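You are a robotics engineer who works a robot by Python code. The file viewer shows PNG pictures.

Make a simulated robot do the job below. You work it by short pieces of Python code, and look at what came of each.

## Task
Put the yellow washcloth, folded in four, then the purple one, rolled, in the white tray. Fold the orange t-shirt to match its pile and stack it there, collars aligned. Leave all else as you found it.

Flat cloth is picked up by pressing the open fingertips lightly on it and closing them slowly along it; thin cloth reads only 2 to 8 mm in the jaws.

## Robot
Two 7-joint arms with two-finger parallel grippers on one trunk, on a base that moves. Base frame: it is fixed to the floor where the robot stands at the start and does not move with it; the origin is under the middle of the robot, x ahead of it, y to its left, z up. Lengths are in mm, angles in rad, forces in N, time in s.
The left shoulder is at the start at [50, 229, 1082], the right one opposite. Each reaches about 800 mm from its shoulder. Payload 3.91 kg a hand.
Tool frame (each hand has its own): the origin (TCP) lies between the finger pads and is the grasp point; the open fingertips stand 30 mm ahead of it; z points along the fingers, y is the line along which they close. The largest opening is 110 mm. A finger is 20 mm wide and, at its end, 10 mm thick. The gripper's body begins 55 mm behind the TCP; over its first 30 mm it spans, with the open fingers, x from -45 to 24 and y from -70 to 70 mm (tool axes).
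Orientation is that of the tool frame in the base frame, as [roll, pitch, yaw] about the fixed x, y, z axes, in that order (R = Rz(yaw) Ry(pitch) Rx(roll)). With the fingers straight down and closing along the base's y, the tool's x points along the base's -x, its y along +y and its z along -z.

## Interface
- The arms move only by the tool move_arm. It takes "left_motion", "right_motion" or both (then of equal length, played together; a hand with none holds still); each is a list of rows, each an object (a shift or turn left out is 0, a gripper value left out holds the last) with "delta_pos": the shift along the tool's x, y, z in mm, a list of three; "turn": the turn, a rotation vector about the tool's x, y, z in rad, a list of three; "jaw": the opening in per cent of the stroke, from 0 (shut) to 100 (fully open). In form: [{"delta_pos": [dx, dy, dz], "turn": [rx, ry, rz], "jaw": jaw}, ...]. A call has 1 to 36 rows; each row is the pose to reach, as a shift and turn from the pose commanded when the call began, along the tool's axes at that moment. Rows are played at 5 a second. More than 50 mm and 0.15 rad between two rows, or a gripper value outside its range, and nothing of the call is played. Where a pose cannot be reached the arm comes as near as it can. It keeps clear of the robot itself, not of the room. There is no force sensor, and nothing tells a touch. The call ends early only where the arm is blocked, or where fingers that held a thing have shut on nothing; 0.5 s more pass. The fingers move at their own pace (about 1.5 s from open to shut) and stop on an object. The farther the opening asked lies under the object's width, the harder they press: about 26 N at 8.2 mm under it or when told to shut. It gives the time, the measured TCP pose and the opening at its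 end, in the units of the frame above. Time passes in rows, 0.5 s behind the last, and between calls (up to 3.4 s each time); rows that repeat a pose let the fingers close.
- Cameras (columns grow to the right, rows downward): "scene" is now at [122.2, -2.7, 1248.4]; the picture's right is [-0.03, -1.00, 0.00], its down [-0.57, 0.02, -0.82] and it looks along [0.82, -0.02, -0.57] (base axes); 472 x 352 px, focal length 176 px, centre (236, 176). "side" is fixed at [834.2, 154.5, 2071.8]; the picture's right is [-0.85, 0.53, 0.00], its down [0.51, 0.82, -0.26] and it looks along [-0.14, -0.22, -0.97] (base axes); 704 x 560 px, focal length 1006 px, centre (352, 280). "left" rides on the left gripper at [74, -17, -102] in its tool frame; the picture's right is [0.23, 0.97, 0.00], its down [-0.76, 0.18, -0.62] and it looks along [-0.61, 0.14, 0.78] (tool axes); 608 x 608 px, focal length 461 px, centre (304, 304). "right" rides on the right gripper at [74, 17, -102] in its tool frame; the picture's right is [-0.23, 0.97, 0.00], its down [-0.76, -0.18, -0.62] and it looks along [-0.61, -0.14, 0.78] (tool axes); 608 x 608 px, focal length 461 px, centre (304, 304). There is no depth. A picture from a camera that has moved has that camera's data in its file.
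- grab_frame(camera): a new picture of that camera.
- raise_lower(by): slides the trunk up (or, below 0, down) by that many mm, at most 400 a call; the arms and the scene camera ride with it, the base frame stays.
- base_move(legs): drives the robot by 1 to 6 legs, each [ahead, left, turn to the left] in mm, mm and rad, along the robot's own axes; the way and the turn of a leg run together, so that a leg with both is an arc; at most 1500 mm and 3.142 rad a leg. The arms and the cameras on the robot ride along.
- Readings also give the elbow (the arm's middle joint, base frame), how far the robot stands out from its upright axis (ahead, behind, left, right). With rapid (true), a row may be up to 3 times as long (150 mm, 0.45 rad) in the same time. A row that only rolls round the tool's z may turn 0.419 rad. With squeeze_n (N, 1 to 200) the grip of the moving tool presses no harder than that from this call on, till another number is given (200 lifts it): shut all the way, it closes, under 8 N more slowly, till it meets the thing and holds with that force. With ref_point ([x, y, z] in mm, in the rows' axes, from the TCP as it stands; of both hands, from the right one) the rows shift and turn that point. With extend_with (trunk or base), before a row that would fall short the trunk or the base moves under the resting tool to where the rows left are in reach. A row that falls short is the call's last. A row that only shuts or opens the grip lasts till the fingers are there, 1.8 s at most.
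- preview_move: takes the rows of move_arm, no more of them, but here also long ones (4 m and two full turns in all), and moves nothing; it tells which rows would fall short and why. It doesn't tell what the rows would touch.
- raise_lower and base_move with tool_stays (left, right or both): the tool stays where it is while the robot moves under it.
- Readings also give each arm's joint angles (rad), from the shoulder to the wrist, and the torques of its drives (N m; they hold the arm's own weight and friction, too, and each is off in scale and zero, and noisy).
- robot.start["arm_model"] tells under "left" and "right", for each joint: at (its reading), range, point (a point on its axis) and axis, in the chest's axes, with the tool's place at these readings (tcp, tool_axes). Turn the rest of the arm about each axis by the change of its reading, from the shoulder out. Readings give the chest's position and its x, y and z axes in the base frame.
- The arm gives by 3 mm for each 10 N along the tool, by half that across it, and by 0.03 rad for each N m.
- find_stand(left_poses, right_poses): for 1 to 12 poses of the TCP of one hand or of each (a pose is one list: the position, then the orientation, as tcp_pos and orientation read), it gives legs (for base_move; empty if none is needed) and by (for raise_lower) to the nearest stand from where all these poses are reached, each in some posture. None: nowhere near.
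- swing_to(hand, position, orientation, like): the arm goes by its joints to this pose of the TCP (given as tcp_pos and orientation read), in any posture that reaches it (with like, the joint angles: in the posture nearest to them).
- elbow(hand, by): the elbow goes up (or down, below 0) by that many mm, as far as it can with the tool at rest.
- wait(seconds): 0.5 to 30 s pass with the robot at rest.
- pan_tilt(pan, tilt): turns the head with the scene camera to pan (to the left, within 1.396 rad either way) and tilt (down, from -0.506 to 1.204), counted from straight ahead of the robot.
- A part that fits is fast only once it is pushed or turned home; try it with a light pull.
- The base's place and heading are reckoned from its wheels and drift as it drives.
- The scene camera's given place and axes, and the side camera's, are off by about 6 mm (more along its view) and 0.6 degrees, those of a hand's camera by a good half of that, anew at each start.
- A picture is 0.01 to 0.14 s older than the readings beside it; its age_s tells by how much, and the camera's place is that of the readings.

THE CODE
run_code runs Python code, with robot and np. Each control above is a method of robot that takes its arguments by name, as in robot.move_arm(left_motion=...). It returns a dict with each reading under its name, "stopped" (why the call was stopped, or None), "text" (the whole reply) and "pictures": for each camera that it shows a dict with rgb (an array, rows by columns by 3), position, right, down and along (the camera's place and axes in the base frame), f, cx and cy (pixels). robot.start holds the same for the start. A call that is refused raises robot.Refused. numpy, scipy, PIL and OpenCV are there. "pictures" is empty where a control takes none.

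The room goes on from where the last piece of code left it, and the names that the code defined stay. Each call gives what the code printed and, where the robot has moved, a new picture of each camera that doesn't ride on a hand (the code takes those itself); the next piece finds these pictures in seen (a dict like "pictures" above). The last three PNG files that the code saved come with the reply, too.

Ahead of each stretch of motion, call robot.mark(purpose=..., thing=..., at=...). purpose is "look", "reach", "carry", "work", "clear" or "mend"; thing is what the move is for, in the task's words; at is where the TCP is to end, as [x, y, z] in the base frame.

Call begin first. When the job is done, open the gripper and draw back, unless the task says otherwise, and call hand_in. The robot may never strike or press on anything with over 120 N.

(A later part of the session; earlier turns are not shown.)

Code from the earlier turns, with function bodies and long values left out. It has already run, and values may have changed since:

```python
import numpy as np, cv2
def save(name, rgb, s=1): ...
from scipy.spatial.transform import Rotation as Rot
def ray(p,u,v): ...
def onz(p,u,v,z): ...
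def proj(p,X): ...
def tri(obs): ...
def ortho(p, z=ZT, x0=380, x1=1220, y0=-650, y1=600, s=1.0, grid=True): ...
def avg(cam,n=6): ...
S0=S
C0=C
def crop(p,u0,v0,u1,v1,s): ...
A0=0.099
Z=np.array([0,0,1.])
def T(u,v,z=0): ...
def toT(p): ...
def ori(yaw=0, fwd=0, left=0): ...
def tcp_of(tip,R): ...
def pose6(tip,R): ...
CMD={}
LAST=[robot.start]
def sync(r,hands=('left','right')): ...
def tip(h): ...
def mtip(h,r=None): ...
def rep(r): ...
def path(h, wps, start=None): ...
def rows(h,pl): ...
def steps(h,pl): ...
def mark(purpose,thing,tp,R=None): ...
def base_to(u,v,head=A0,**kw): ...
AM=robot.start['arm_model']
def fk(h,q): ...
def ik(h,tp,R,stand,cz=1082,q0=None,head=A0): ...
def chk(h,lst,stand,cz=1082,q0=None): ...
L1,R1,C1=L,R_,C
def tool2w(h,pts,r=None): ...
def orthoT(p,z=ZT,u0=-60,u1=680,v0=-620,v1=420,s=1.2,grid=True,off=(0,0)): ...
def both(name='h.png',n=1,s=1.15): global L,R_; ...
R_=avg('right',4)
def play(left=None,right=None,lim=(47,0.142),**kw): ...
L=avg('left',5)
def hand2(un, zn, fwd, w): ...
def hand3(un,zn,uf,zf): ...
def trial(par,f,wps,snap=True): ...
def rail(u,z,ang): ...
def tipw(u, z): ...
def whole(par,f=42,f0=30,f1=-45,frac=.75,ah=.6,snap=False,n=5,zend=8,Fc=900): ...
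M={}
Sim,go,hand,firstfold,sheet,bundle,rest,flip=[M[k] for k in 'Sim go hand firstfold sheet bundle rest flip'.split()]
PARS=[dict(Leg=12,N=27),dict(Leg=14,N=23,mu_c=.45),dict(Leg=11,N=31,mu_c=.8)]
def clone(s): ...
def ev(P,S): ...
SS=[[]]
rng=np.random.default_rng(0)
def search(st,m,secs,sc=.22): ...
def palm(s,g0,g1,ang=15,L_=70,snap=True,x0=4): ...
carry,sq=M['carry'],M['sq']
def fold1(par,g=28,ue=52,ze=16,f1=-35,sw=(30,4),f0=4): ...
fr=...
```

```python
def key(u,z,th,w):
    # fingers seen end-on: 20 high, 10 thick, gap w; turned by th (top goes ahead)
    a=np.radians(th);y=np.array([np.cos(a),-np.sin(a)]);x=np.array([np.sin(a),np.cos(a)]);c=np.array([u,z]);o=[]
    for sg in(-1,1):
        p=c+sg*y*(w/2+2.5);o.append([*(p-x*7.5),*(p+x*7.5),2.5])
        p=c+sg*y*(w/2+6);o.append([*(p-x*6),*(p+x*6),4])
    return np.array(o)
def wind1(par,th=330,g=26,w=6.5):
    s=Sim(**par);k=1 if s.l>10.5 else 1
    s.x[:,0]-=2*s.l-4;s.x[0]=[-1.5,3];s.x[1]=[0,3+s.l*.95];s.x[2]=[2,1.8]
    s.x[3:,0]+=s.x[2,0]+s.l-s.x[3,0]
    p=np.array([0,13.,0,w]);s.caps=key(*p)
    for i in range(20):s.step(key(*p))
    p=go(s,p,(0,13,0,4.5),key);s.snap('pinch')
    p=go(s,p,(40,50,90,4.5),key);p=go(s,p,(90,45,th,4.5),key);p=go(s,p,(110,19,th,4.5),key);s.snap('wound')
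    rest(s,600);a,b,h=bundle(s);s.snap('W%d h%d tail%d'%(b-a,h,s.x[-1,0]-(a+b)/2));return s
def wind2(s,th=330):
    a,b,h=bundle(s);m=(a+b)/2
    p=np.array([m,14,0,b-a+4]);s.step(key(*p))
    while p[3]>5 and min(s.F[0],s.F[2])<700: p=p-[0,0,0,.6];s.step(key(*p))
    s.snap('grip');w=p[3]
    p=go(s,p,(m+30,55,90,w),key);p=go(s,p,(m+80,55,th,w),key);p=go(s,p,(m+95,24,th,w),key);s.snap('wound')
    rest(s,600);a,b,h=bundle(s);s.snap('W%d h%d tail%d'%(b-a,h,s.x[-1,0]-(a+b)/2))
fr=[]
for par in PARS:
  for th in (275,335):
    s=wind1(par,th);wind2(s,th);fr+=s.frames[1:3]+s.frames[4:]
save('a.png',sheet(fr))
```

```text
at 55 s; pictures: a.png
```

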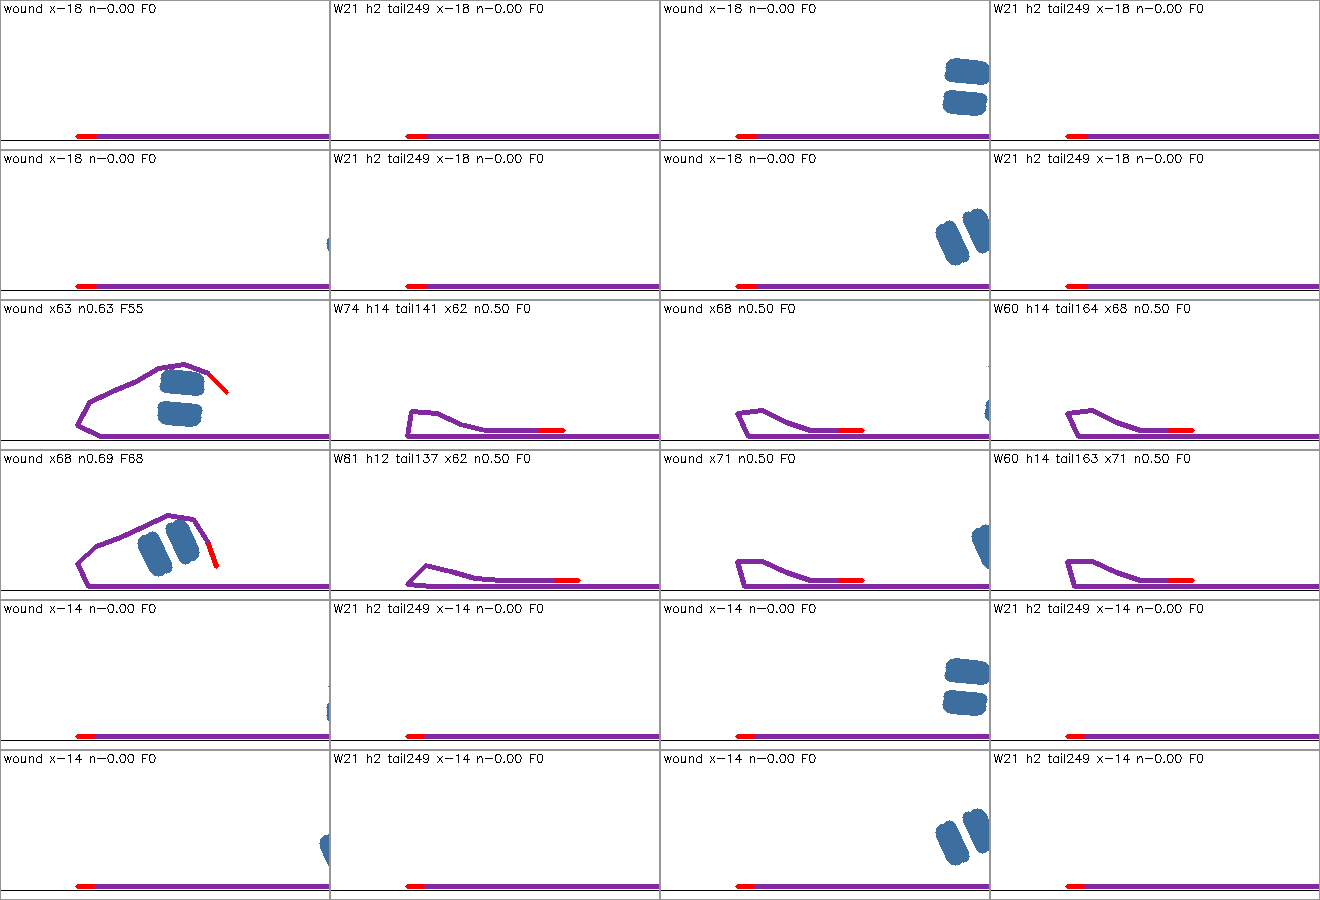

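```python
def kf(p):
    a=np.radians(p[2]);return np.array(p[:2]),np.array([[np.cos(a),-np.sin(a)],[np.sin(a),np.cos(a)]])
def gop(s,a,b,pins,st=.6):
    a=np.array(a,float);b=np.array(b,float);n=max(1,int((np.hypot(*(b-a)[:2])+abs(np.radians(b[2]-a[2]))*16)/st))
    for i in range(1,n+1):
        p=a+(b-a)*i/n;c,Mx=kf(p);s.step(key(*p),pin=[(j,c+q@Mx) for j,q in pins])
    return b
def getpins(s,p,idx=None):
    c,Mx=kf(p);q=(s.x-c)@Mx.T
    if idx is None: idx=np.where((np.abs(q[:,0])<p[3]/2+1)&(np.abs(q[:,1])<10))[0]
    return [(j,q[j]) for j in idx]
def wind1(par,th=330,w=6.5):
    s=Sim(**par);s.x[0]=[-1.6,2.5];s.x[1]=[0,2.5+s.l*.97];s.x[2]=[2,1.8]
    s.x[3:,0]+=s.x[2,0]+s.l-s.x[3,0]
    p=np.array([0,13.,0,w]);s.caps=key(*p);pins=getpins(s,p,[0,1])
    p=gop(s,p,(30,50,90,w),pins);p=gop(s,p,(80,45,th,w),pins);p=gop(s,p,(105,19,th,w),pins);s.snap('wound')
    rest(s,600);a,b,h=bundle(s);s.snap('W%d h%d tail%d'%(b-a,h,s.x[-1,0]-(a+b)/2));return s
def wind2(s,th=330):
    a,b,h=bundle(s);m=(a+b)/2
    p=np.array([m,13,0,b-a+4]);s.step(key(*p))
    while p[3]>9 and min(s.F[0],s.F[2])<500: p=p-[0,0,0,.6];s.step(key(*p))
    s.snap('grip');w=p[3];pins=getpins(s,p)
    p=gop(s,p,(m+30,55,90,w),pins);p=gop(s,p,(m+80,55,th,w),pins);p=gop(s,p,(m+100,24,th,w),pins);s.snap('wound')
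    rest(s,600);a,b,h=bundle(s);s.snap('W%d h%d tail%d'%(b-a,h,s.x[-1,0]-(a+b)/2))
fr=[]
for par in PARS:
  for th in (275,335):
    s=wind1(par,th);wind2(s,th);fr+=s.frames[0:2]+s.frames[3:]
save('a.png',sheet(fr))
```

```text
at 55 s; pictures: a.png
```

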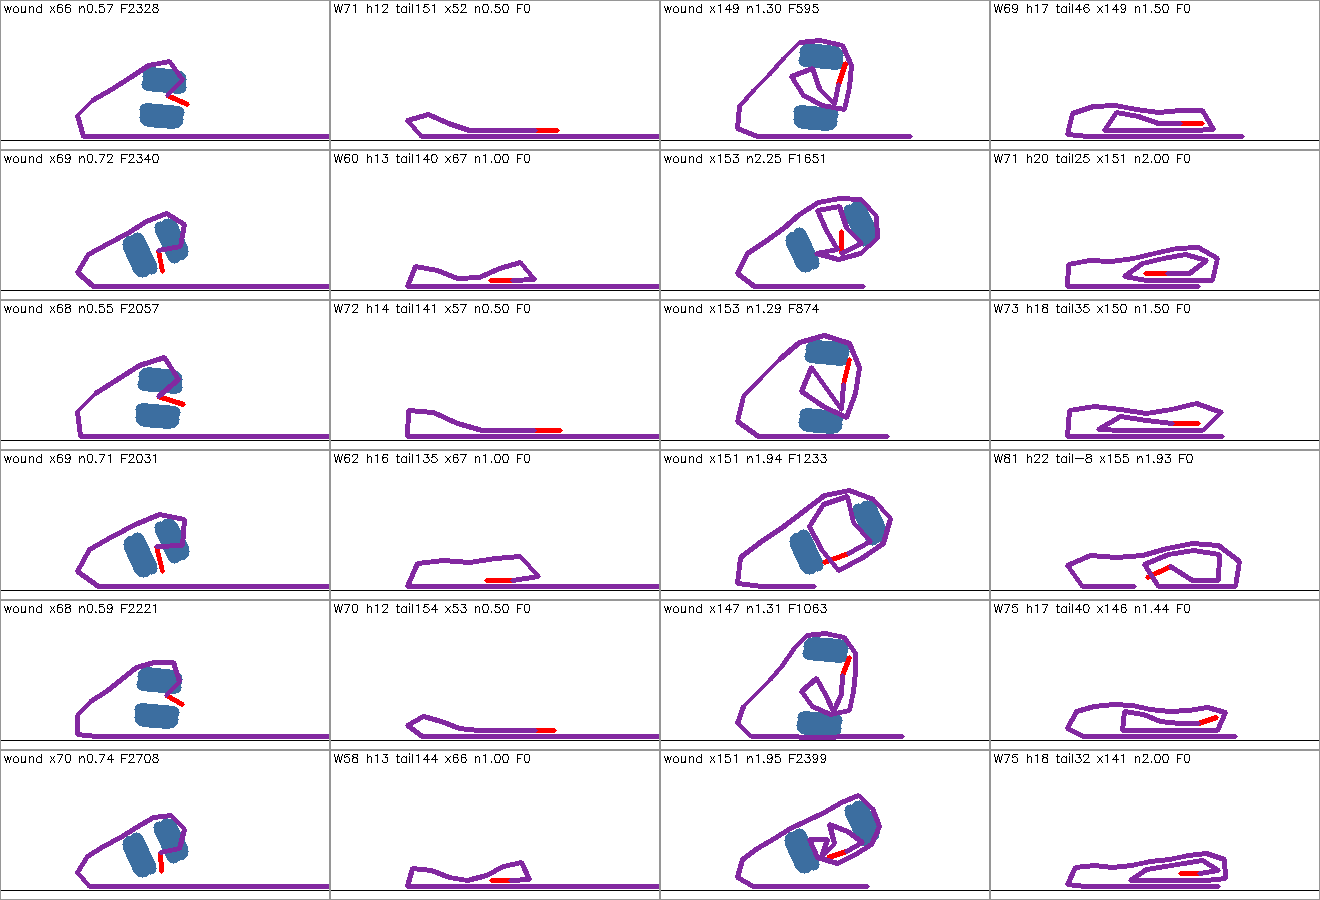

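```python
np.set_printoptions(precision=1)
print('wood near corner',tri([(C0,1168/3,562/3),(C1,1132/2.5,702/2.5)]))
X=tri([(C0,1168/3,562/3),(C1,1132/2.5,702/2.5)])[0];print(toT(X))
for z in (780,800,820,840,860): print(z,toT(onz(S0,0,108,z)),toT(onz(S0,170,0,z)),toT(onz(C1,1132/2.5,702/2.5,z)),toT(onz(C0,1168/3,562/3,z)))
def spin(h,tau,th,yaw=0):
    sg=1 if h=='left' else -1
    R=ori(90*sg,0,-sg*(90-tau))
    return Rot.from_euler('z',np.radians(yaw))*R*Rot.from_euler('z',-sg*np.radians(th))
def allik(h,tp,R,stand,cz,n=30):
    rg=np.array(AM[h]['range']);out=[]
    for i in range(n):
        q,e=ik(h,tp,R,stand,cz,rg[:,0]+rng.random(7)*(rg[:,1]-rg[:,0]))
        if e<1: out.append((q,fk(h,q)[2][3]+[0,0,cz]))
    out.sort(key=lambda t:t[0][6])
    for q,el in out: print(np.array2string(q,precision=2),np.round(el))
print('left pinch');allik('left',T(45,-262,815),spin('left',28,0),(-170,-365),1330,40)
```

```text
wood near corner (array([ 638.1, -605.7,  820. ]), [array([-1.5,  0.4]), array([2.6, 0.2])])
[ 109.4 -619.6  820. ]
780 [ 409.  -650.5  780. ] [ 125.  -644.8  780. ] [ 127.1 -659.6  780. ] [ 153.3 -689.1  780. ]
800 [ 408.6 -638.6  800. ] [ 129. -633.  800.] [ 118.6 -636.2  800. ] [ 132.  -658.3  800. ]
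820 [ 408.1 -626.7  820. ] [ 132.9 -621.2  820. ] [ 110.1 -612.8  820. ] [ 110.8 -627.6  820. ]
840 [ 407.7 -614.8  840. ] [ 136.9 -609.4  840. ] [ 101.6 -589.4  840. ] [  89.5 -596.8  840. ]
860 [ 407.2 -602.9  860. ] [ 140.8 -597.6  860. ] [  93.1 -566.   860. ] [  68.3 -566.   860. ]
left pinch
[ 0.62  0.92 -1.91  1.62  0.04  0.44 -2.78] [ 162.  465. 1162.]
[ 0.22  0.94 -1.35  1.62 -0.64  0.52 -2.27] [  98.  468. 1137.]
[ 0.    0.88 -1.03  1.62 -0.94  0.62 -2.07] [  61.  458. 1120.]
[-0.03  0.87 -0.99  1.62 -0.98  0.64 -2.05] [  55.  456. 1118.]
[-0.04  0.87 -0.98  1.62 -1.    0.65 -2.04] [  53.  455. 1117.]
[-0.13  0.82 -0.83  1.62 -1.12  0.72 -1.98] [  35.  446. 1108.]
[ 2.92  2.39  2.48  1.62 -1.25  0.81 -1.92] [  13.  431. 1097.]
[ 2.92  2.39  2.48  1.62 -1.25  0.81 -1.92] [  13.  431. 1097.]
[ 2.92  2.39  2.48  1.62 -1.25  0.81 -1.92] [  13.  431. 1097.]
[ 2.92  2.39  2.48  1.62 -1.25  0.81 -1.92] [  13.  431. 1097.]
[-0.43  0.16  0.06  1.62 -1.87  1.45 -1.92] [ -58.  279. 1043.]
[-0.43  0.17  0.05  1.62 -1.86  1.44 -1.91] [ -58.  282. 1043.]
[-0.43  0.25 -0.03  1.62 -1.79  1.36 -1.89] [ -56.  304. 1048.]
[ 0.94  0.79 -2.39  1.62 -2.42 -0.54 -0.14] [ 225.  439. 1183.]
[ 0.83  0.85 -2.22  1.62 -2.66 -0.48  0.03] [ 201.  452. 1176.]
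[ 0.77  0.88 -2.12  1.62 -2.79 -0.46  0.13] [ 189.  457. 1172.]
[ 0.76  0.88 -2.11  1.62 -2.81 -0.46  0.14] [ 187.  458. 1171.]
[ 0.76  0.88 -2.11  1.62 -2.81 -0.46  0.14] [ 187.  458. 1171.]
[ 0.42  0.95 -1.63  1.62  2.81 -0.46  0.65] [ 129.  469. 1150.]
[ 0.42  0.95 -1.63  1.62  2.81 -0.46  0.65] [ 130.  469. 1150.]
[ 0.2   0.93 -1.32  1.62  2.46 -0.53  0.9 ] [  94.  467. 1135.]
[ 0.13  0.92 -1.22  1.62  2.36 -0.56  0.97] [  82.  465. 1130.]
[-0.34 -0.2   0.43  1.62  0.91 -1.79  1.05] [ -33.  175. 1036.]
[-0.14  0.81 -0.81  1.62  2.01 -0.73  1.17] [  32.  444. 1107.]
[ 2.92  2.39  2.48  1.62  1.89 -0.81  1.22] [  13.  431. 1097.]
[ 2.92  2.39  2.48  1.62  1.89 -0.81  1.22] [  13.  431. 1097.]
[ 2.92  2.39  2.48  1.62  1.89 -0.81  1.22] [  13.  431. 1097.]
[ 2.9   2.41  2.52  1.62  1.86 -0.84  1.23] [   8.  426. 1094.]
[ 2.9   2.41  2.52  1.62  1.86 -0.84  1.23] [   8.  426. 1094.]
[ 2.9   2.41  2.52  1.62  1.86 -0.84  1.23] [   8.  426. 1094.]
[-0.31  0.64 -0.48  1.62  1.74 -0.94  1.26] [ -12.  407. 1083.]
[-0.35  0.57 -0.39  1.62  1.66 -1.02  1.27] [ -24.  390. 1075.]
[-0.37  0.53 -0.34  1.62  1.62 -1.06  1.27] [ -30.  380. 1071.]
[ 1.01 -0.35  2.52  1.62  2.14  1.71  2.83] [ 291.  133. 1159.]
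[ 1.01 -0.35  2.52  1.62  2.14  1.71  2.83] [ 291.  133. 1159.]
[ 1.01 -0.35  2.52  1.62  2.14  1.71  2.83] [ 291.  133. 1159.]
[ 0.97  0.76 -2.45  1.62  0.8   0.56  2.95] [ 233.  434. 1185.]
[ 0.97  0.76 -2.45  1.62  0.8   0.56  2.95] [ 233.  434. 1185.]
at 55 s; pictures: none, as the robot has not moved
```

```python
print('legs',toT(onz(C0,975/3,897/3,0)),toT(onz(C0,492/3,977/3,0)))
print('left foot toe (stand -233,-8)',toT(onz(S0,574,358,40)),toT(onz(S0,470,215,400)),toT(onz(S0,555,265,40)))
print('table corners',toT(onz(C0,257/3,743/3,804)),toT(onz(C0,1198/3,635/3,804)))
print('table right edge',toT(onz(S0,0,143,804)),toT(onz(S0,200,10,804)))
S=avg('side',2);save('a.png',crop(S,440,0,704,480,2))
print(LAST[0]['text'])
```

```text
legs [  39. -573.    0.] [ 31.9 388.1   0. ]
left foot toe (stand -233,-8) [-209.9   95.6   40. ] [-126.6 -203.9  400. ] [-307.5  -78.9   40. ]
table corners [ -5.6 409.4 804. ] [   4.  -575.3  804. ]
table right edge [ 436.1 -592.6  804. ] [ 105.3 -592.1  804. ]
time: 55.2
left_tcp_pos: [790.1, 157.3, 954.7]
left_orientation: [-3.14, 0.0, -2.828]
left_opening: 45.3
left_joint angles: [1.651, 0.272, -1.775, 1.391, -1.459, 1.403, -1.831]
left_joint torques: [15.54, -0.03, 5.25, -1.16, 0.09, 0.0, -0.14]
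left_elbow: [612.1, 396.0, 1192.2]
right_tcp_pos: [737.9, -109.0, 979.4]
right_orientation: [2.946, 0.004, 2.81]
right_opening: 38.8
right_joint angles: [1.662, 1.052, -1.698, 2.014, -1.518, 1.314, -1.752]
right_joint torques: [10.93, -0.69, 6.16, -0.23, 0.08, -0.12, 0.0]
right_elbow: [561.9, -395.9, 1184.0]
left joints allow a turn about the tool's z of: [1.047, -4.887]
trunk travel left (down, up): [-392.0, 111.0]
robot x, y, heading: [289.0, 66.9, 0.101]
stands out: [550.0, 300.0, 360.0, 550.0]
chest position: [292.2, 66.9, 1171.4]
chest axes: [[0.9945, 0.1052, -0.0001], [-0.1052, 0.9945, 0.0001], [0.0001, -0.0001, 1.0]]
head pan, tilt: [-0.03, 0.611]
at 55 s; pictures: a.png
```

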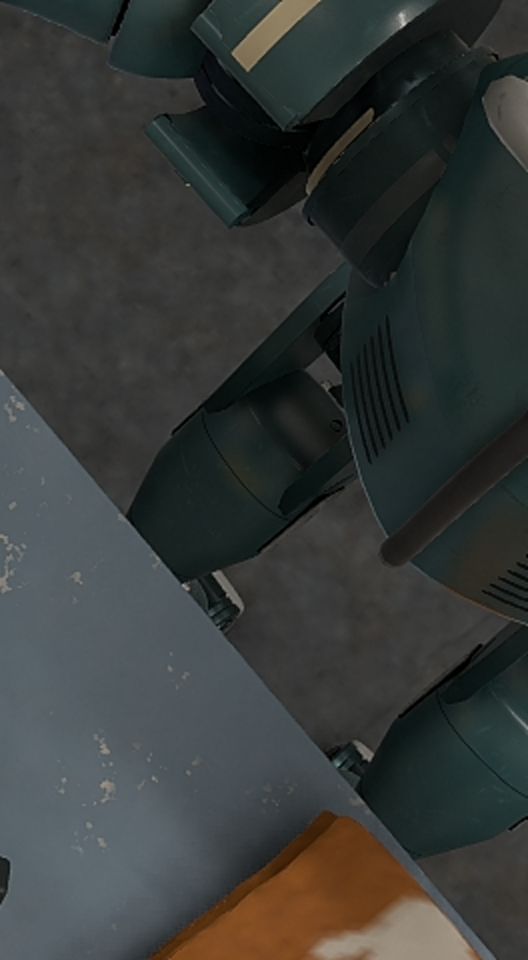

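```python
mark('reach','purple washcloth',T(48,-255,815))
r=robot.raise_lower(by=105);sync(r);LAST[0]=r
r=base_to(-180,-350,head=A0-0.07)
both();C=avg('scene',3)
```

```text
t 65.2 stopped stopped in leg 1: the robot was blocked (the scanner: something stands in the base's way); the commanded pose is now the measured one base [324.4, -336.8, 0.043] chest z 1275.2
  left tip(T) [ 327.5 -313.1 1029.5] err [0. 0. 0.] open 45.3 q [1.656, 0.272, -1.778, 1.391, -1.454, 1.403, -1.833] tq [16.07, 0.65, 4.99, -1.3, 0.04, -0.1, -0.07]
  right tip(T) [ 235.3 -562.1 1055. ] err [0. 0. 0.] open 38.8 q [1.686, 1.052, -1.723, 2.016, -1.51, 1.306, -1.752] tq [10.7, -0.75, 6.23, -0.35, 0.06, -0.13, -0.01]
 stand(T) [-176.2 -321.     0. ] [550.0, 300.0, 360.0, 550.0]
at 65 s; pictures: scene, side, h.png
```

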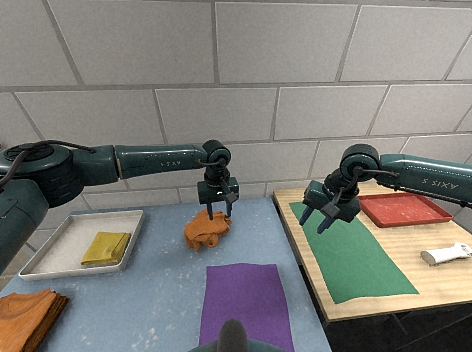

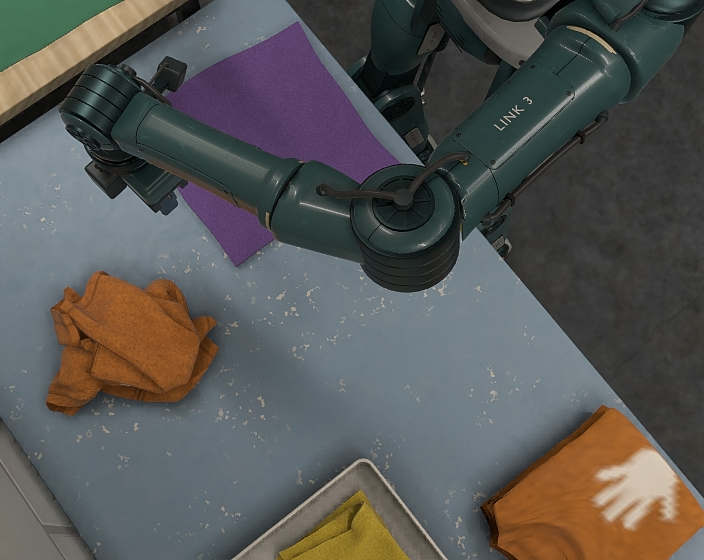

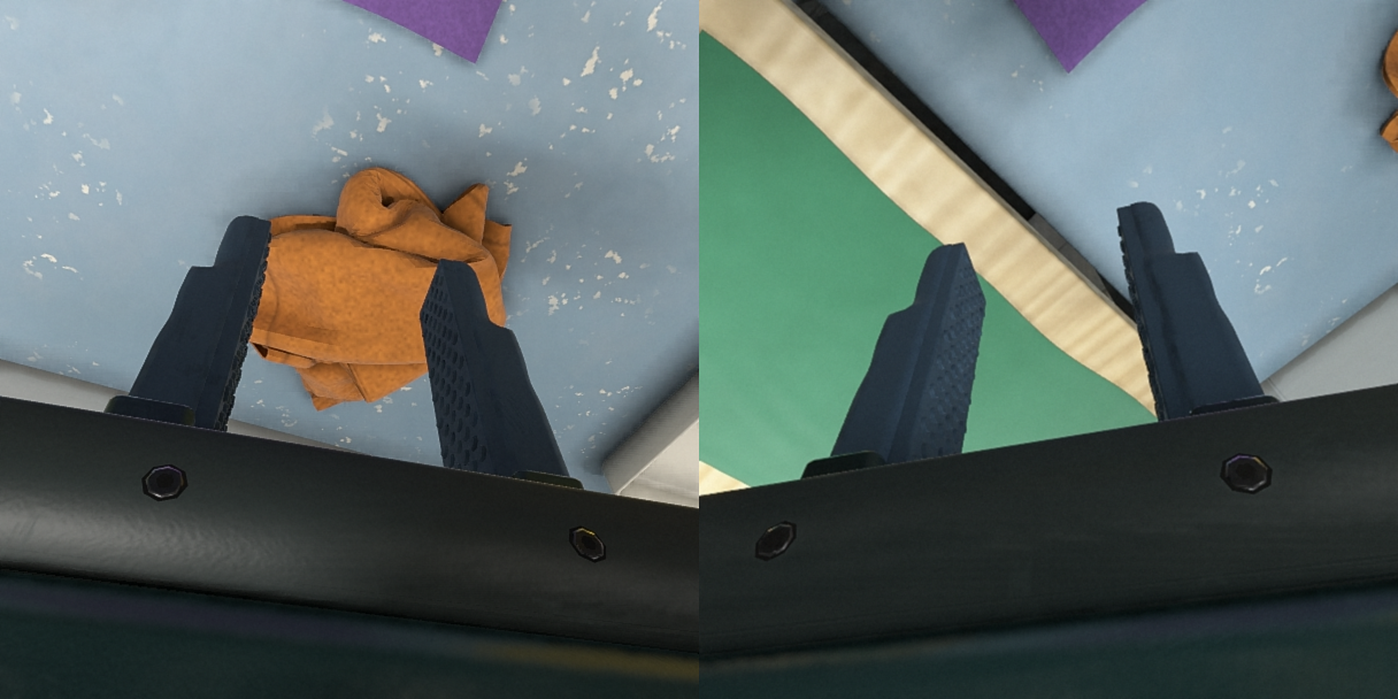

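```python
Lsh,Rsh,Csh=L,R_,C
print('FL',toT(onz(L,476/1.15,63/1.15,806)),'FR',toT(onz(R_,370/1.15,73/1.15,806)),' side: 283.6 -257.4 ; 267.7 -512.4')
YP=-4.3
ca,sa=np.cos(np.radians(YP)),np.sin(np.radians(YP))
Q0=np.array([20.,-364.])+[6,4]
def Q(a,b,z): return T(Q0[0]+ca*a-sa*b,Q0[1]+sa*a+ca*b,z)
def toQ(p):
    t=toT(p);d=t[:2]-Q0;return np.array([d@[ca,sa],d@[-sa,ca],t[2]])
def sp(h,tau,th): return spin(h,tau,th,YP)
for h,sg in (('left',1),('right',-1)):
    pl=path(h,[(14,Q(40,sg*125,880),sp(h,30,0),30),(3,Q(20,sg*103,815),sp(h,28,0))])
    pl+=path(h,[(4,Q(30,sg*105,900),sp(h,12,20))]+[(2,None,sp(h,12,20+k*20)) for k in range(1,20)],start=pl[-1])
    pl=pl[1:17:2]+[pl[16]]+pl[20::2]
    r=robot.preview_move(**{h+'_motion':rows(h,pl)});print(len(pl),r['text'])
```

```text
FL [ 288.9 -247.4  806. ] FR [ 267.8 -507.6  806. ]  side: 283.6 -257.4 ; 267.7 -512.4
29 left hand would fall short: row 15, 16, 17, 18, 19, 20 (row 15: the arm would meet the robot's body; short by 0.0 mm and 2.356 rad; another posture of the arm reaches the last pose; with extend_with the robot looks for a place from which the rows are in reach)
29 right hand would fall short: row 15, 16, 17, 18 (row 15: joint 5, 7 at its end (1 is at the shoulder); short by 2.0 mm and 1.449 rad; another posture of the arm reaches the last pose; with extend_with the robot looks for a place from which the rows are in reach)
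at 65 s; pictures: scene, side
```

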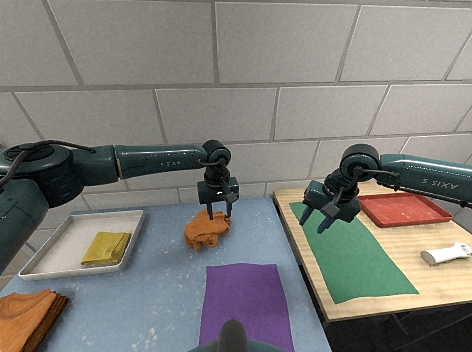

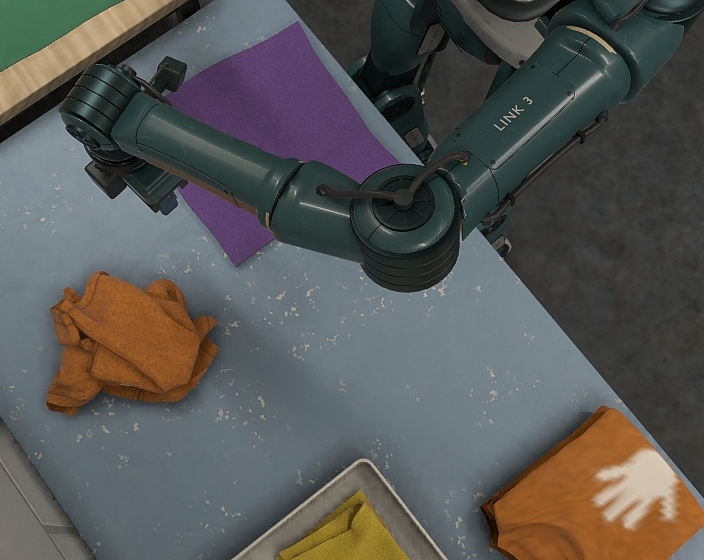

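```python
def stand_now():
    r=LAST[0];c=np.array(r['chest position']);t=toT(c);ax=np.array(r['chest axes'][0]);return (t[0],t[1]),c[2],np.arctan2(ax[1],ax[0])
def ikn(h,tp,R,q0=None):
    st,cz,hd=stand_now();return ik(h,tp,R,st,cz,q0 if q0 is not None else LAST[0][h+'_joint angles'],hd)
def fkw(h,q):
    st,cz,hd=stand_now();Rb=Rot.from_euler('z',hd);p,Rm,pts,_=fk(h,q);R=Rb*Rot.from_matrix(Rm)
    return T(st[0],st[1],cz)+Rb.apply(p)+R.apply([0,0,30.]),R,T(st[0],st[1],cz)+Rb.apply(pts)
def jpath(h,tp,R,like,n,jaw,lift=0):
    q0=np.array(LAST[0][h+'_joint angles']);q1,e=ikn(h,tp,R,like);print(h,'target q',np.array2string(q1,precision=2),'err %.1f'%e)
    p0,R0,_=fkw(h,q0);dp=tip(h)-p0;dR=(R0.inv()*CMD[h][1]).as_rotvec();out=[]
    for i in range(1,n+1):
        f=i/n;g=.5*f+.5*(3*f*f-2*f**3);p,Rq,_=fkw(h,q0+(q1-q0)*g)
        out.append((p+dp*(1-g)+Z*lift*np.sin(np.pi*g),Rq*Rot.from_rotvec(dR*(1-g)),CMD[h][2]+(jaw-CMD[h][2])*f))
    out[-1]=(np.asarray(tp),R,jaw);return out
APP={}
for h,sg in (('left',1),('right',-1)):
    pl=jpath(h,Q(22,sg*112,850),sp(h,28,0),[.3,.93,-1.35,1.62,-.7,.6,-2.2],16,30,lift=20);APP[h]=pl
    print(steps(h,pl),[tuple(np.round(toQ(p[0])).astype(int).tolist()) for p in pl[1::3]])
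    pl=pl+path(h,[(2,Q(20,sg*103,815))],start=pl[-1])
    pl+=path(h,[(4,Q(30,sg*105,900),sp(h,12,20))]+[(2,None,sp(h,12,20+k*20)) for k in range(1,21)],start=pl[-1])
    pl=pl[1:18:2]+pl[21::2]
    r=robot.preview_move(**{h+'_motion':rows(h,pl)});print(len(pl),r['text'])
```

```text
left target q [ 0.45  1.09 -1.48  1.96 -0.83  0.39 -1.91] err 0.0
(np.float64(27.3), 0.142) [(269, 63, 999), (205, 53, 951), (135, 51, 916), (80, 67, 889), (40, 95, 862)]
30 left hand would fall short: row 15, 16, 17, 18, 19, 20 (row 15: the arm would meet the robot's body; short by 0.0 mm and 2.356 rad; another posture of the arm reaches the last pose; with extend_with the robot looks for a place from which the rows are in reach)
right target q [ 0.29  1.21 -1.33  1.93 -0.65  0.51 -2.12] err 0.0
(np.float64(22.6), 0.124) [(202, -168, 1033), (154, -133, 996), (106, -104, 962), (68, -95, 921), (38, -103, 874)]
30 right hand would fall short: row 15, 16, 17, 18 (row 15: joint 5, 7 at its end (1 is at the shoulder); short by 2.0 mm and 1.449 rad; another posture of the arm reaches the last pose; with extend_with the robot looks for a place from which the rows are in reach)
at 65 s; pictures: scene, side
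```

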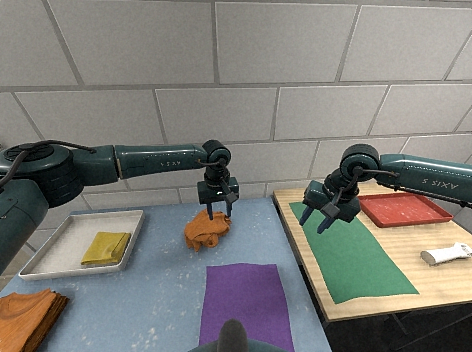

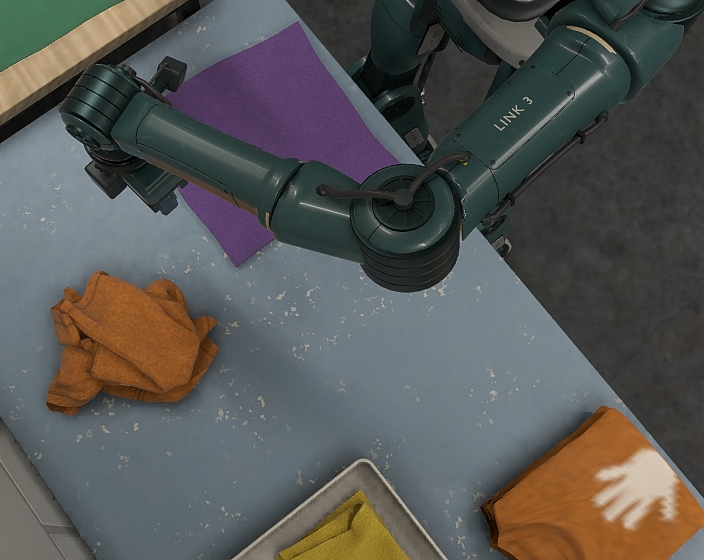

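```python
def rows(h,pl):
    p0,R0,j0=CMD[h]; out=[];prev=np.zeros(3)
    for p,R,j in pl:
        v=(R0.inv()*R).as_rotvec();m=np.linalg.norm(v)
        if m>1e-9: v=min([v+k*2*np.pi*v/m for k in (-2,-1,0,1)],key=lambda w:np.linalg.norm(w-prev))
        prev=v
        out.append(dict(delta_pos=[float(x) for x in R0.inv().apply(tcp_of(p,R)-p0)],turn=[float(x) for x in v],jaw=float(np.clip(j/1.1,0,100))))
    return out
for h,sg in (('left',1),('right',-1)):
    pl=APP[h]
    pl=pl+path(h,[(2,Q(20,sg*103,815))],start=pl[-1])
    pl+=path(h,[(4,Q(30,sg*105,900),sp(h,12,20))]+[(2,None,sp(h,12,20+k*20)) for k in range(1,21)],start=pl[-1])
    pl=pl[1:18:2]+pl[21::2]
    r=robot.preview_move(**{h+'_motion':rows(h,pl)});print(len(pl),r['text'],[k for k in r.keys()])
```

```text
30 left hand would fall short: row 28, 29, 30 (row 28: joint 3, 7 at its end (1 is at the shoulder); short by 2.0 mm and 0.698 rad; another posture of the arm reaches the last pose; with extend_with the robot looks for a place from which the rows are in reach) ['stopped', 'text', 'left hand would fall short', 'pictures']
30 right hand would fall short: row 27, 28, 29, 30 (row 27: joint 3, 7 at its end (1 is at the shoulder); short by 2.0 mm and 0.332 rad; another posture of the arm reaches the last pose; with extend_with the robot looks for a place from which the rows are in reach) ['stopped', 'text', 'right hand would fall short', 'pictures']
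at 65 s; pictures: scene, side
```

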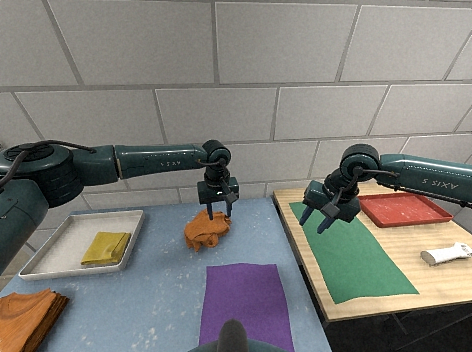

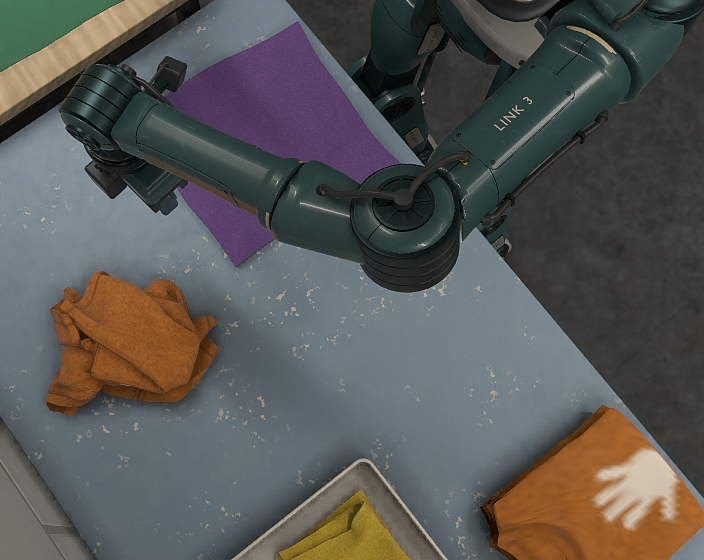

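```python
r=play(APP['left'],APP['right']);both()
print(toQ(tip('left')),toQ(tip('right')))
```

```text
t 68.9 stopped None base [324.4, -336.8, 0.043] chest z 1274.8
  left tip(T) [  56.5 -249.9  850.6] err [0.2 0.1 0.6] open 30.2 q [0.487, 1.093, -1.536, 1.963, -0.784, 0.372, -1.937] tq [5.95, 5.02, 2.07, 3.58, 0.18, 0.24, -0.04]
  right tip(T) [  39.8 -473.5  849.9] err [ 0.3 -0.1 -0.1] open 29.8 q [0.59, 1.22, -1.681, 1.929, -0.408, 0.456, -2.313] tq [4.53, 6.38, 3.15, 3.51, 0.34, 0.58, -0.06]
[ 22. 112. 850.] [  22. -112.  850.]
at 69 s; pictures: scene, side, h.png
```

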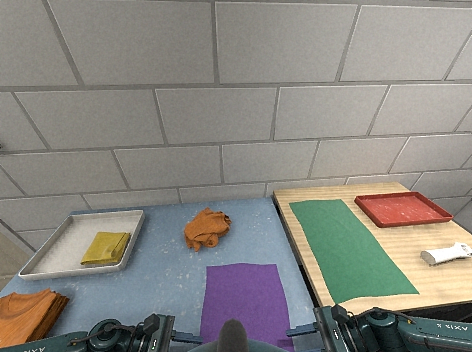

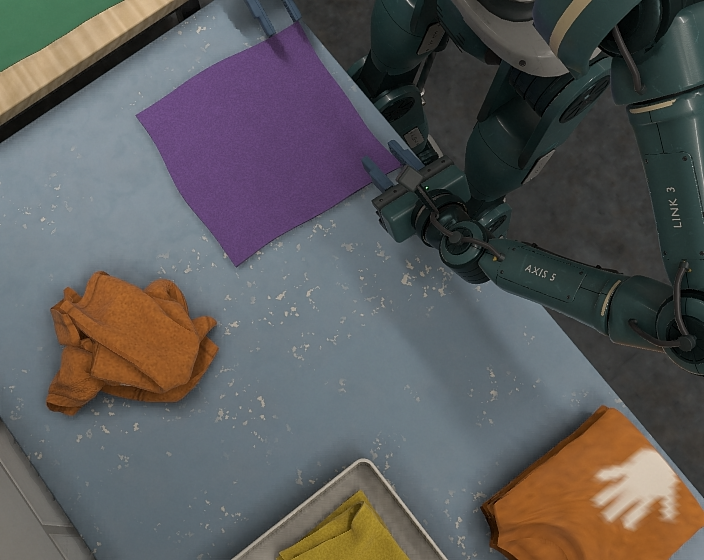

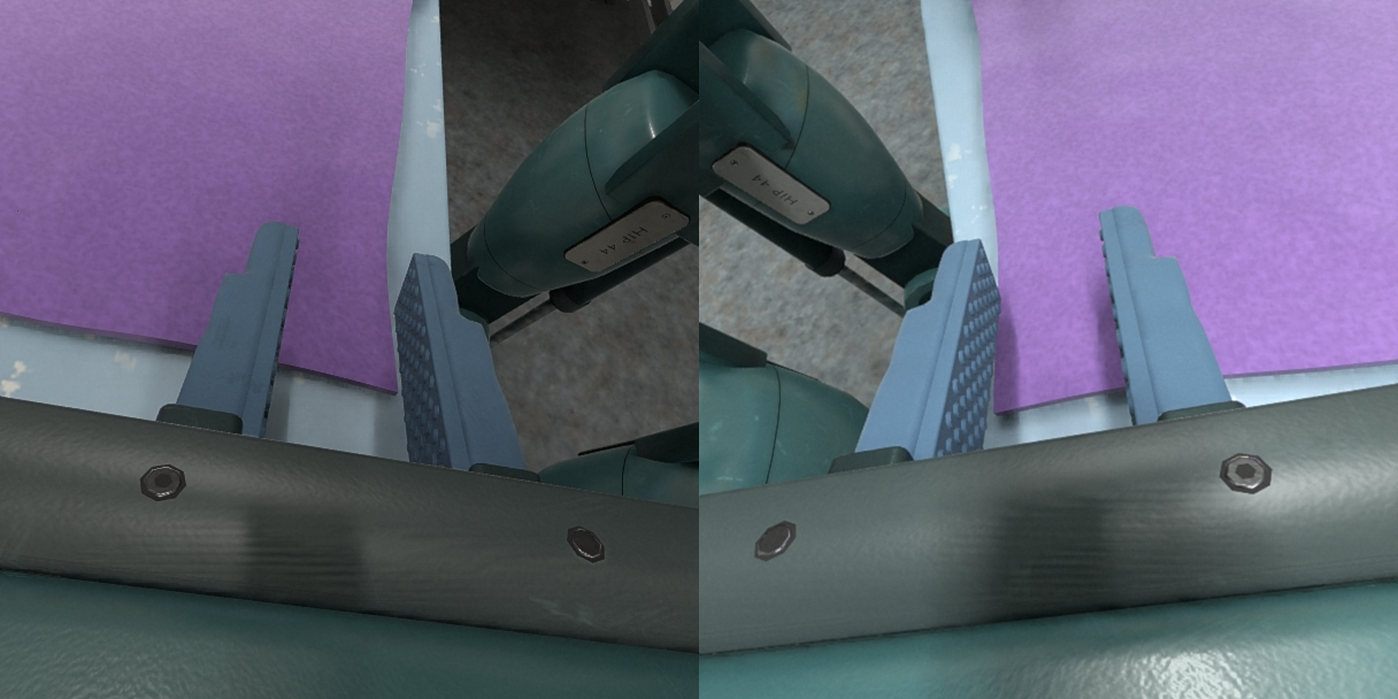

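```python
for z in (803,806,809):
    print(z,'L corner',toQ(onz(L,397/1.15,391/1.15,z)),'edge',toQ(onz(L,388/1.15,290/1.15,z)),toQ(onz(L,390/1.15,200/1.15,z)),' R corner',toQ(onz(R_,296/1.15,410/1.15,z)),'edge',toQ(onz(R_,297/1.15,260/1.15,z)))
S=avg('side',2)
a=np.hstack([orthoT(L,806,-10,140,-330,-180,4),orthoT(S0,806,-10,140,-330,-180,4)])
b=np.hstack([orthoT(R_,806,-10,140,-540,-390,4),orthoT(S0,806,-10,140,-540,-390,4)])
save('a.png',np.vstack([a,b]))
```

```text
803 L corner [ -6.7 128.6 803. ] edge [  0.1  88.  803. ] [  2.9  44.7 803. ]  R corner [  -9.5 -134.5  803. ] edge [ -4.9 -72.2 803. ]
806 L corner [ -5.9 129.7 806. ] edge [  0.8  89.8 806. ] [  3.5  47.2 806. ]  R corner [  -8.7 -135.5  806. ] edge [ -4.2 -74.3 806. ]
809 L corner [ -5.1 130.8 809. ] edge [  1.5  91.6 809. ] [  4.1  49.8 809. ]  R corner [  -7.8 -136.5  809. ] edge [ -3.4 -76.4 809. ]
at 69 s; pictures: a.png
```

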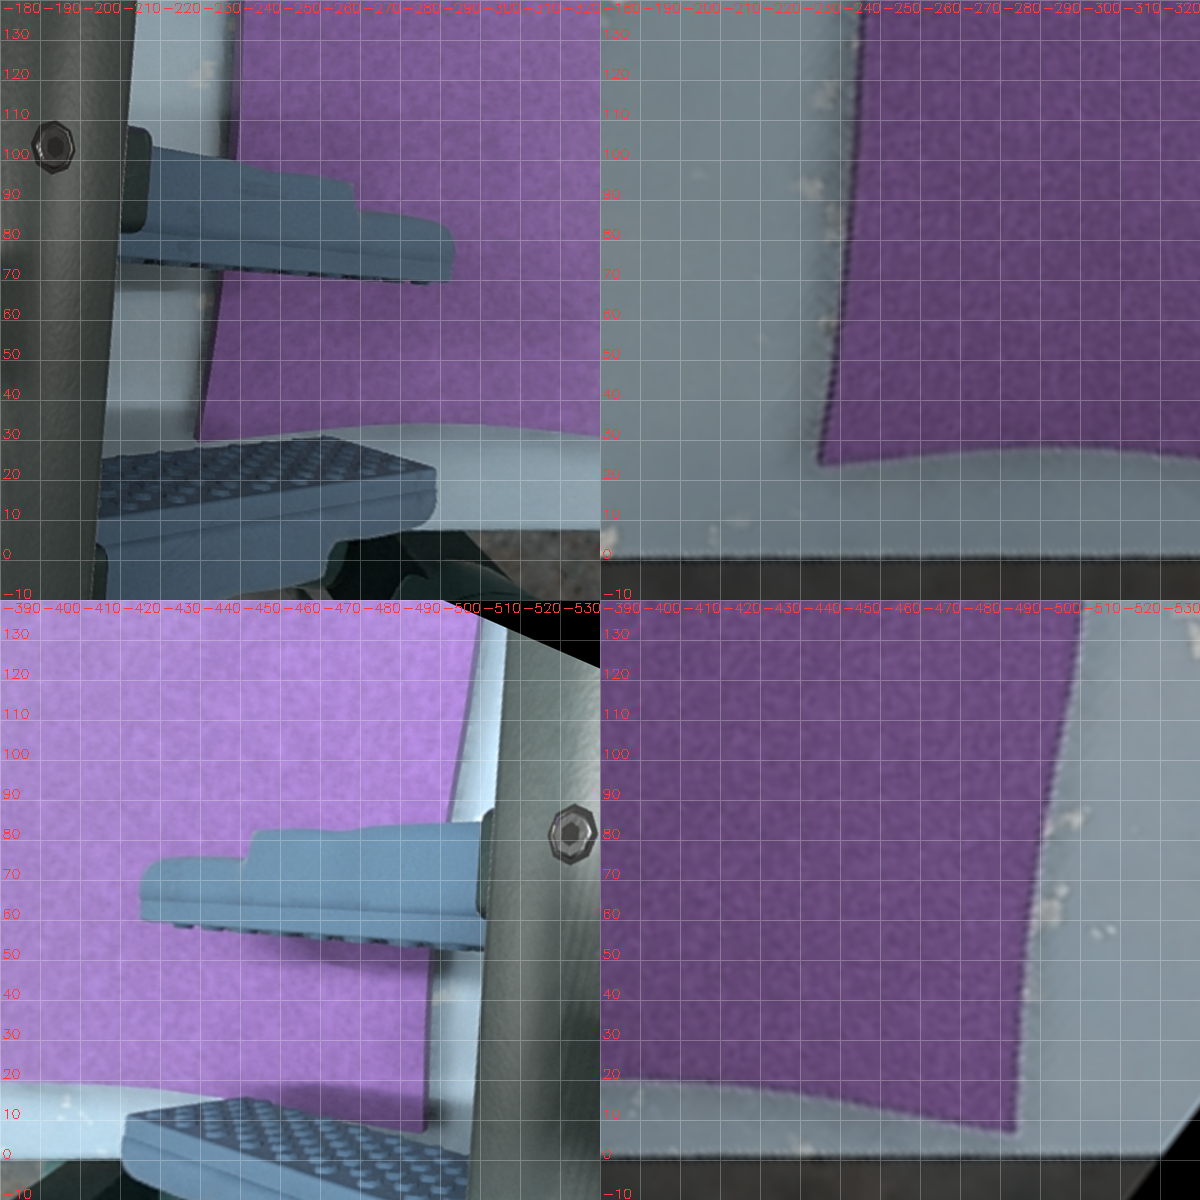

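```python
r=play(path('left',[(3,Q(17.5,102,820)),(2,Q(17.5,102,812.5))]),path('right',[(3,Q(14,-108,818)),(2,Q(14,-108,809.5))]));both()
```

```text
t 71.0 stopped None base [324.4, -336.8, 0.043] chest z 1274.8
  left tip(T) [  51.1 -259.9  813.7] err [ 0.  -0.3  1.2] open 30.2 q [0.396, 0.995, -1.487, 1.838, -0.759, 0.389, -2.03] tq [4.39, 5.43, 1.91, 2.49, 0.1, 0.01, -0.1]
  right tip(T) [  32.5 -469.   810.1] err [ 0.6 -0.2  0.6] open 29.8 q [0.48, 1.127, -1.63, 1.799, -0.363, 0.473, -2.417] tq [5.12, 5.35, 2.87, 3.13, 0.21, 0.74, 0.05]
at 71 s; pictures: scene, side, h.png
```

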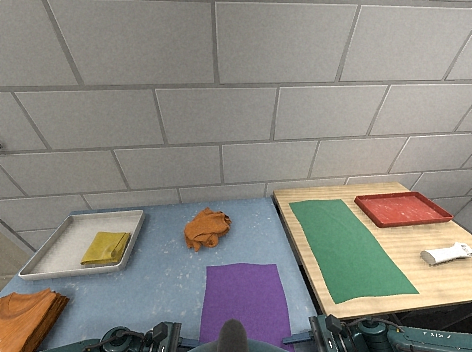

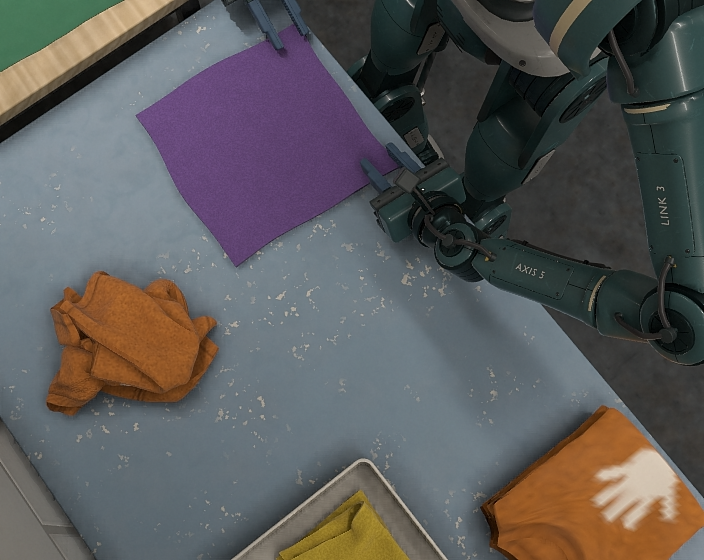

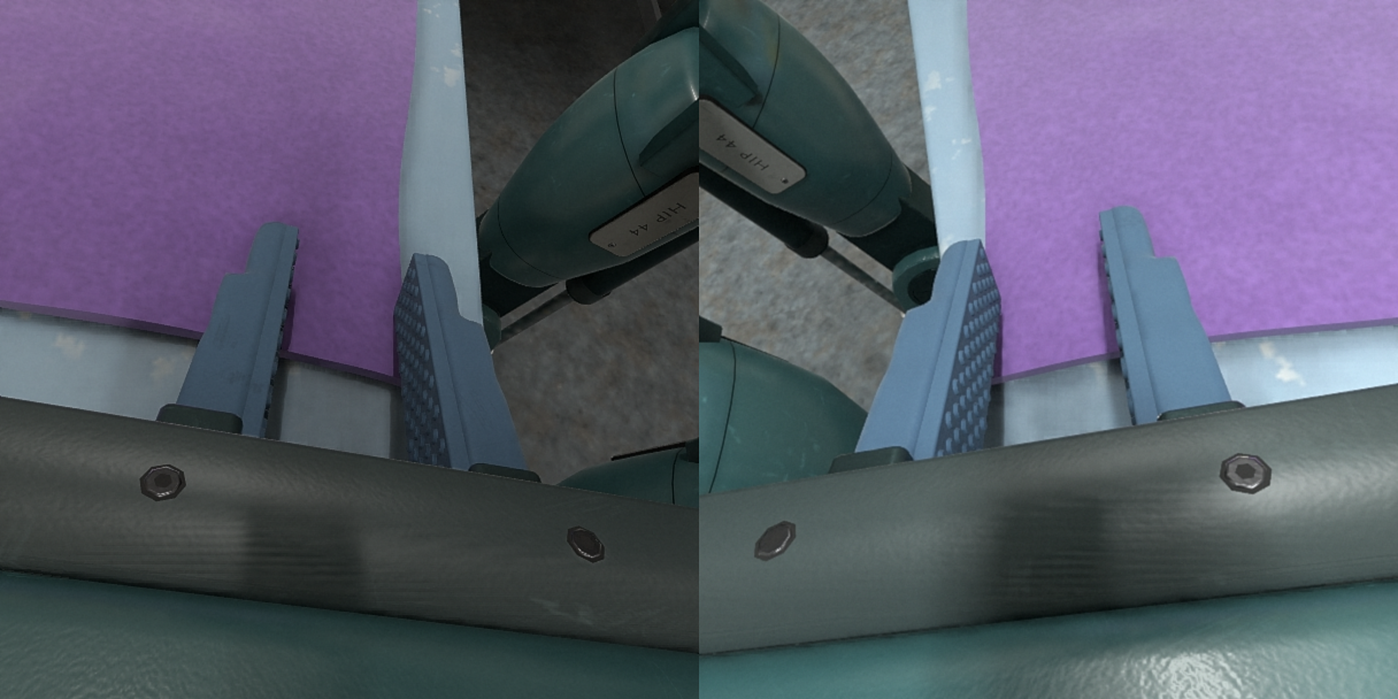

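```python
r=play(path('left',[(1,Q(17.5,102,809.5))]),path('right',[(1,Q(14,-108,806))]))
```

```text
t 71.5 stopped None base [324.4, -336.8, 0.043] chest z 1275.1
  left tip(T) [  51.1 -260.4  813. ] err [ 0.1 -0.8  3.5] open 30.1 q [0.387, 0.991, -1.478, 1.829, -0.754, 0.396, -2.04] tq [3.24, 5.73, 1.17, 0.61, -0.06, -0.35, -0.06]
  right tip(T) [  32.4 -468.7  808.1] err [0.5 0.1 2.1] open 29.8 q [0.473, 1.121, -1.625, 1.787, -0.36, 0.478, -2.424] tq [3.8, 6.34, 2.51, 2.92, 0.23, 0.42, -0.05]
at 72 s; pictures: scene, side
```

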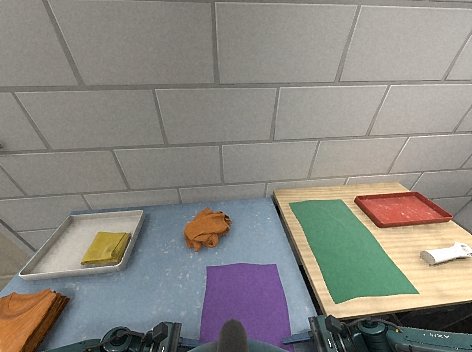

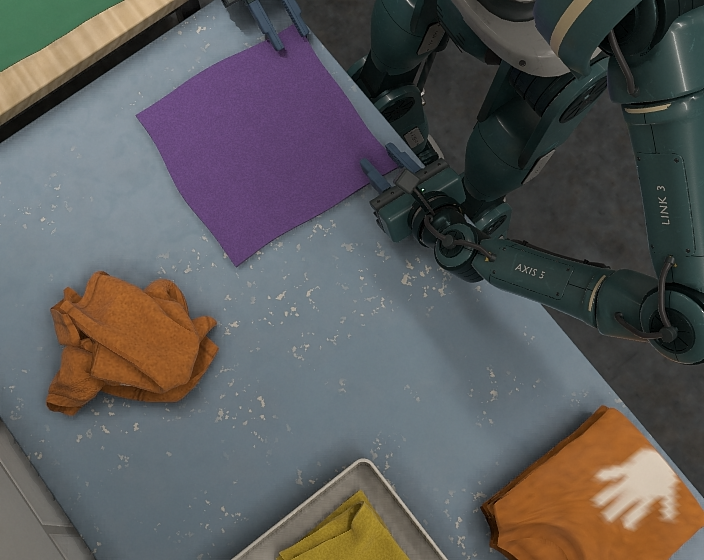

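```python
r=play(path('left',[(7,Q(21,102,810),None,3),(2,None,None,0)]),path('right',[(7,Q(17.5,-108,805.5),None,3),(2,None,None,0)]));both()
```

```text
t 75.3 stopped None base [324.4, -336.8, 0.043] chest z 1274.9
  left tip(T) [  55.1 -261.3  814. ] err [ 0.6 -1.4  4. ] open 3.9 q [0.391, 0.986, -1.47, 1.82, -0.75, 0.412, -2.042] tq [3.74, 6.63, 0.82, 0.21, -0.39, -0.62, -0.1]
  right tip(T) [  35.8 -467.7  807.7] err [0.3 1.4 2.2] open 3.6 q [0.471, 1.115, -1.618, 1.78, -0.36, 0.485, -2.423] tq [4.33, 6.69, 1.92, 1.82, -0.04, 0.09, -0.04]
at 75 s; pictures: scene, side, h.png
```

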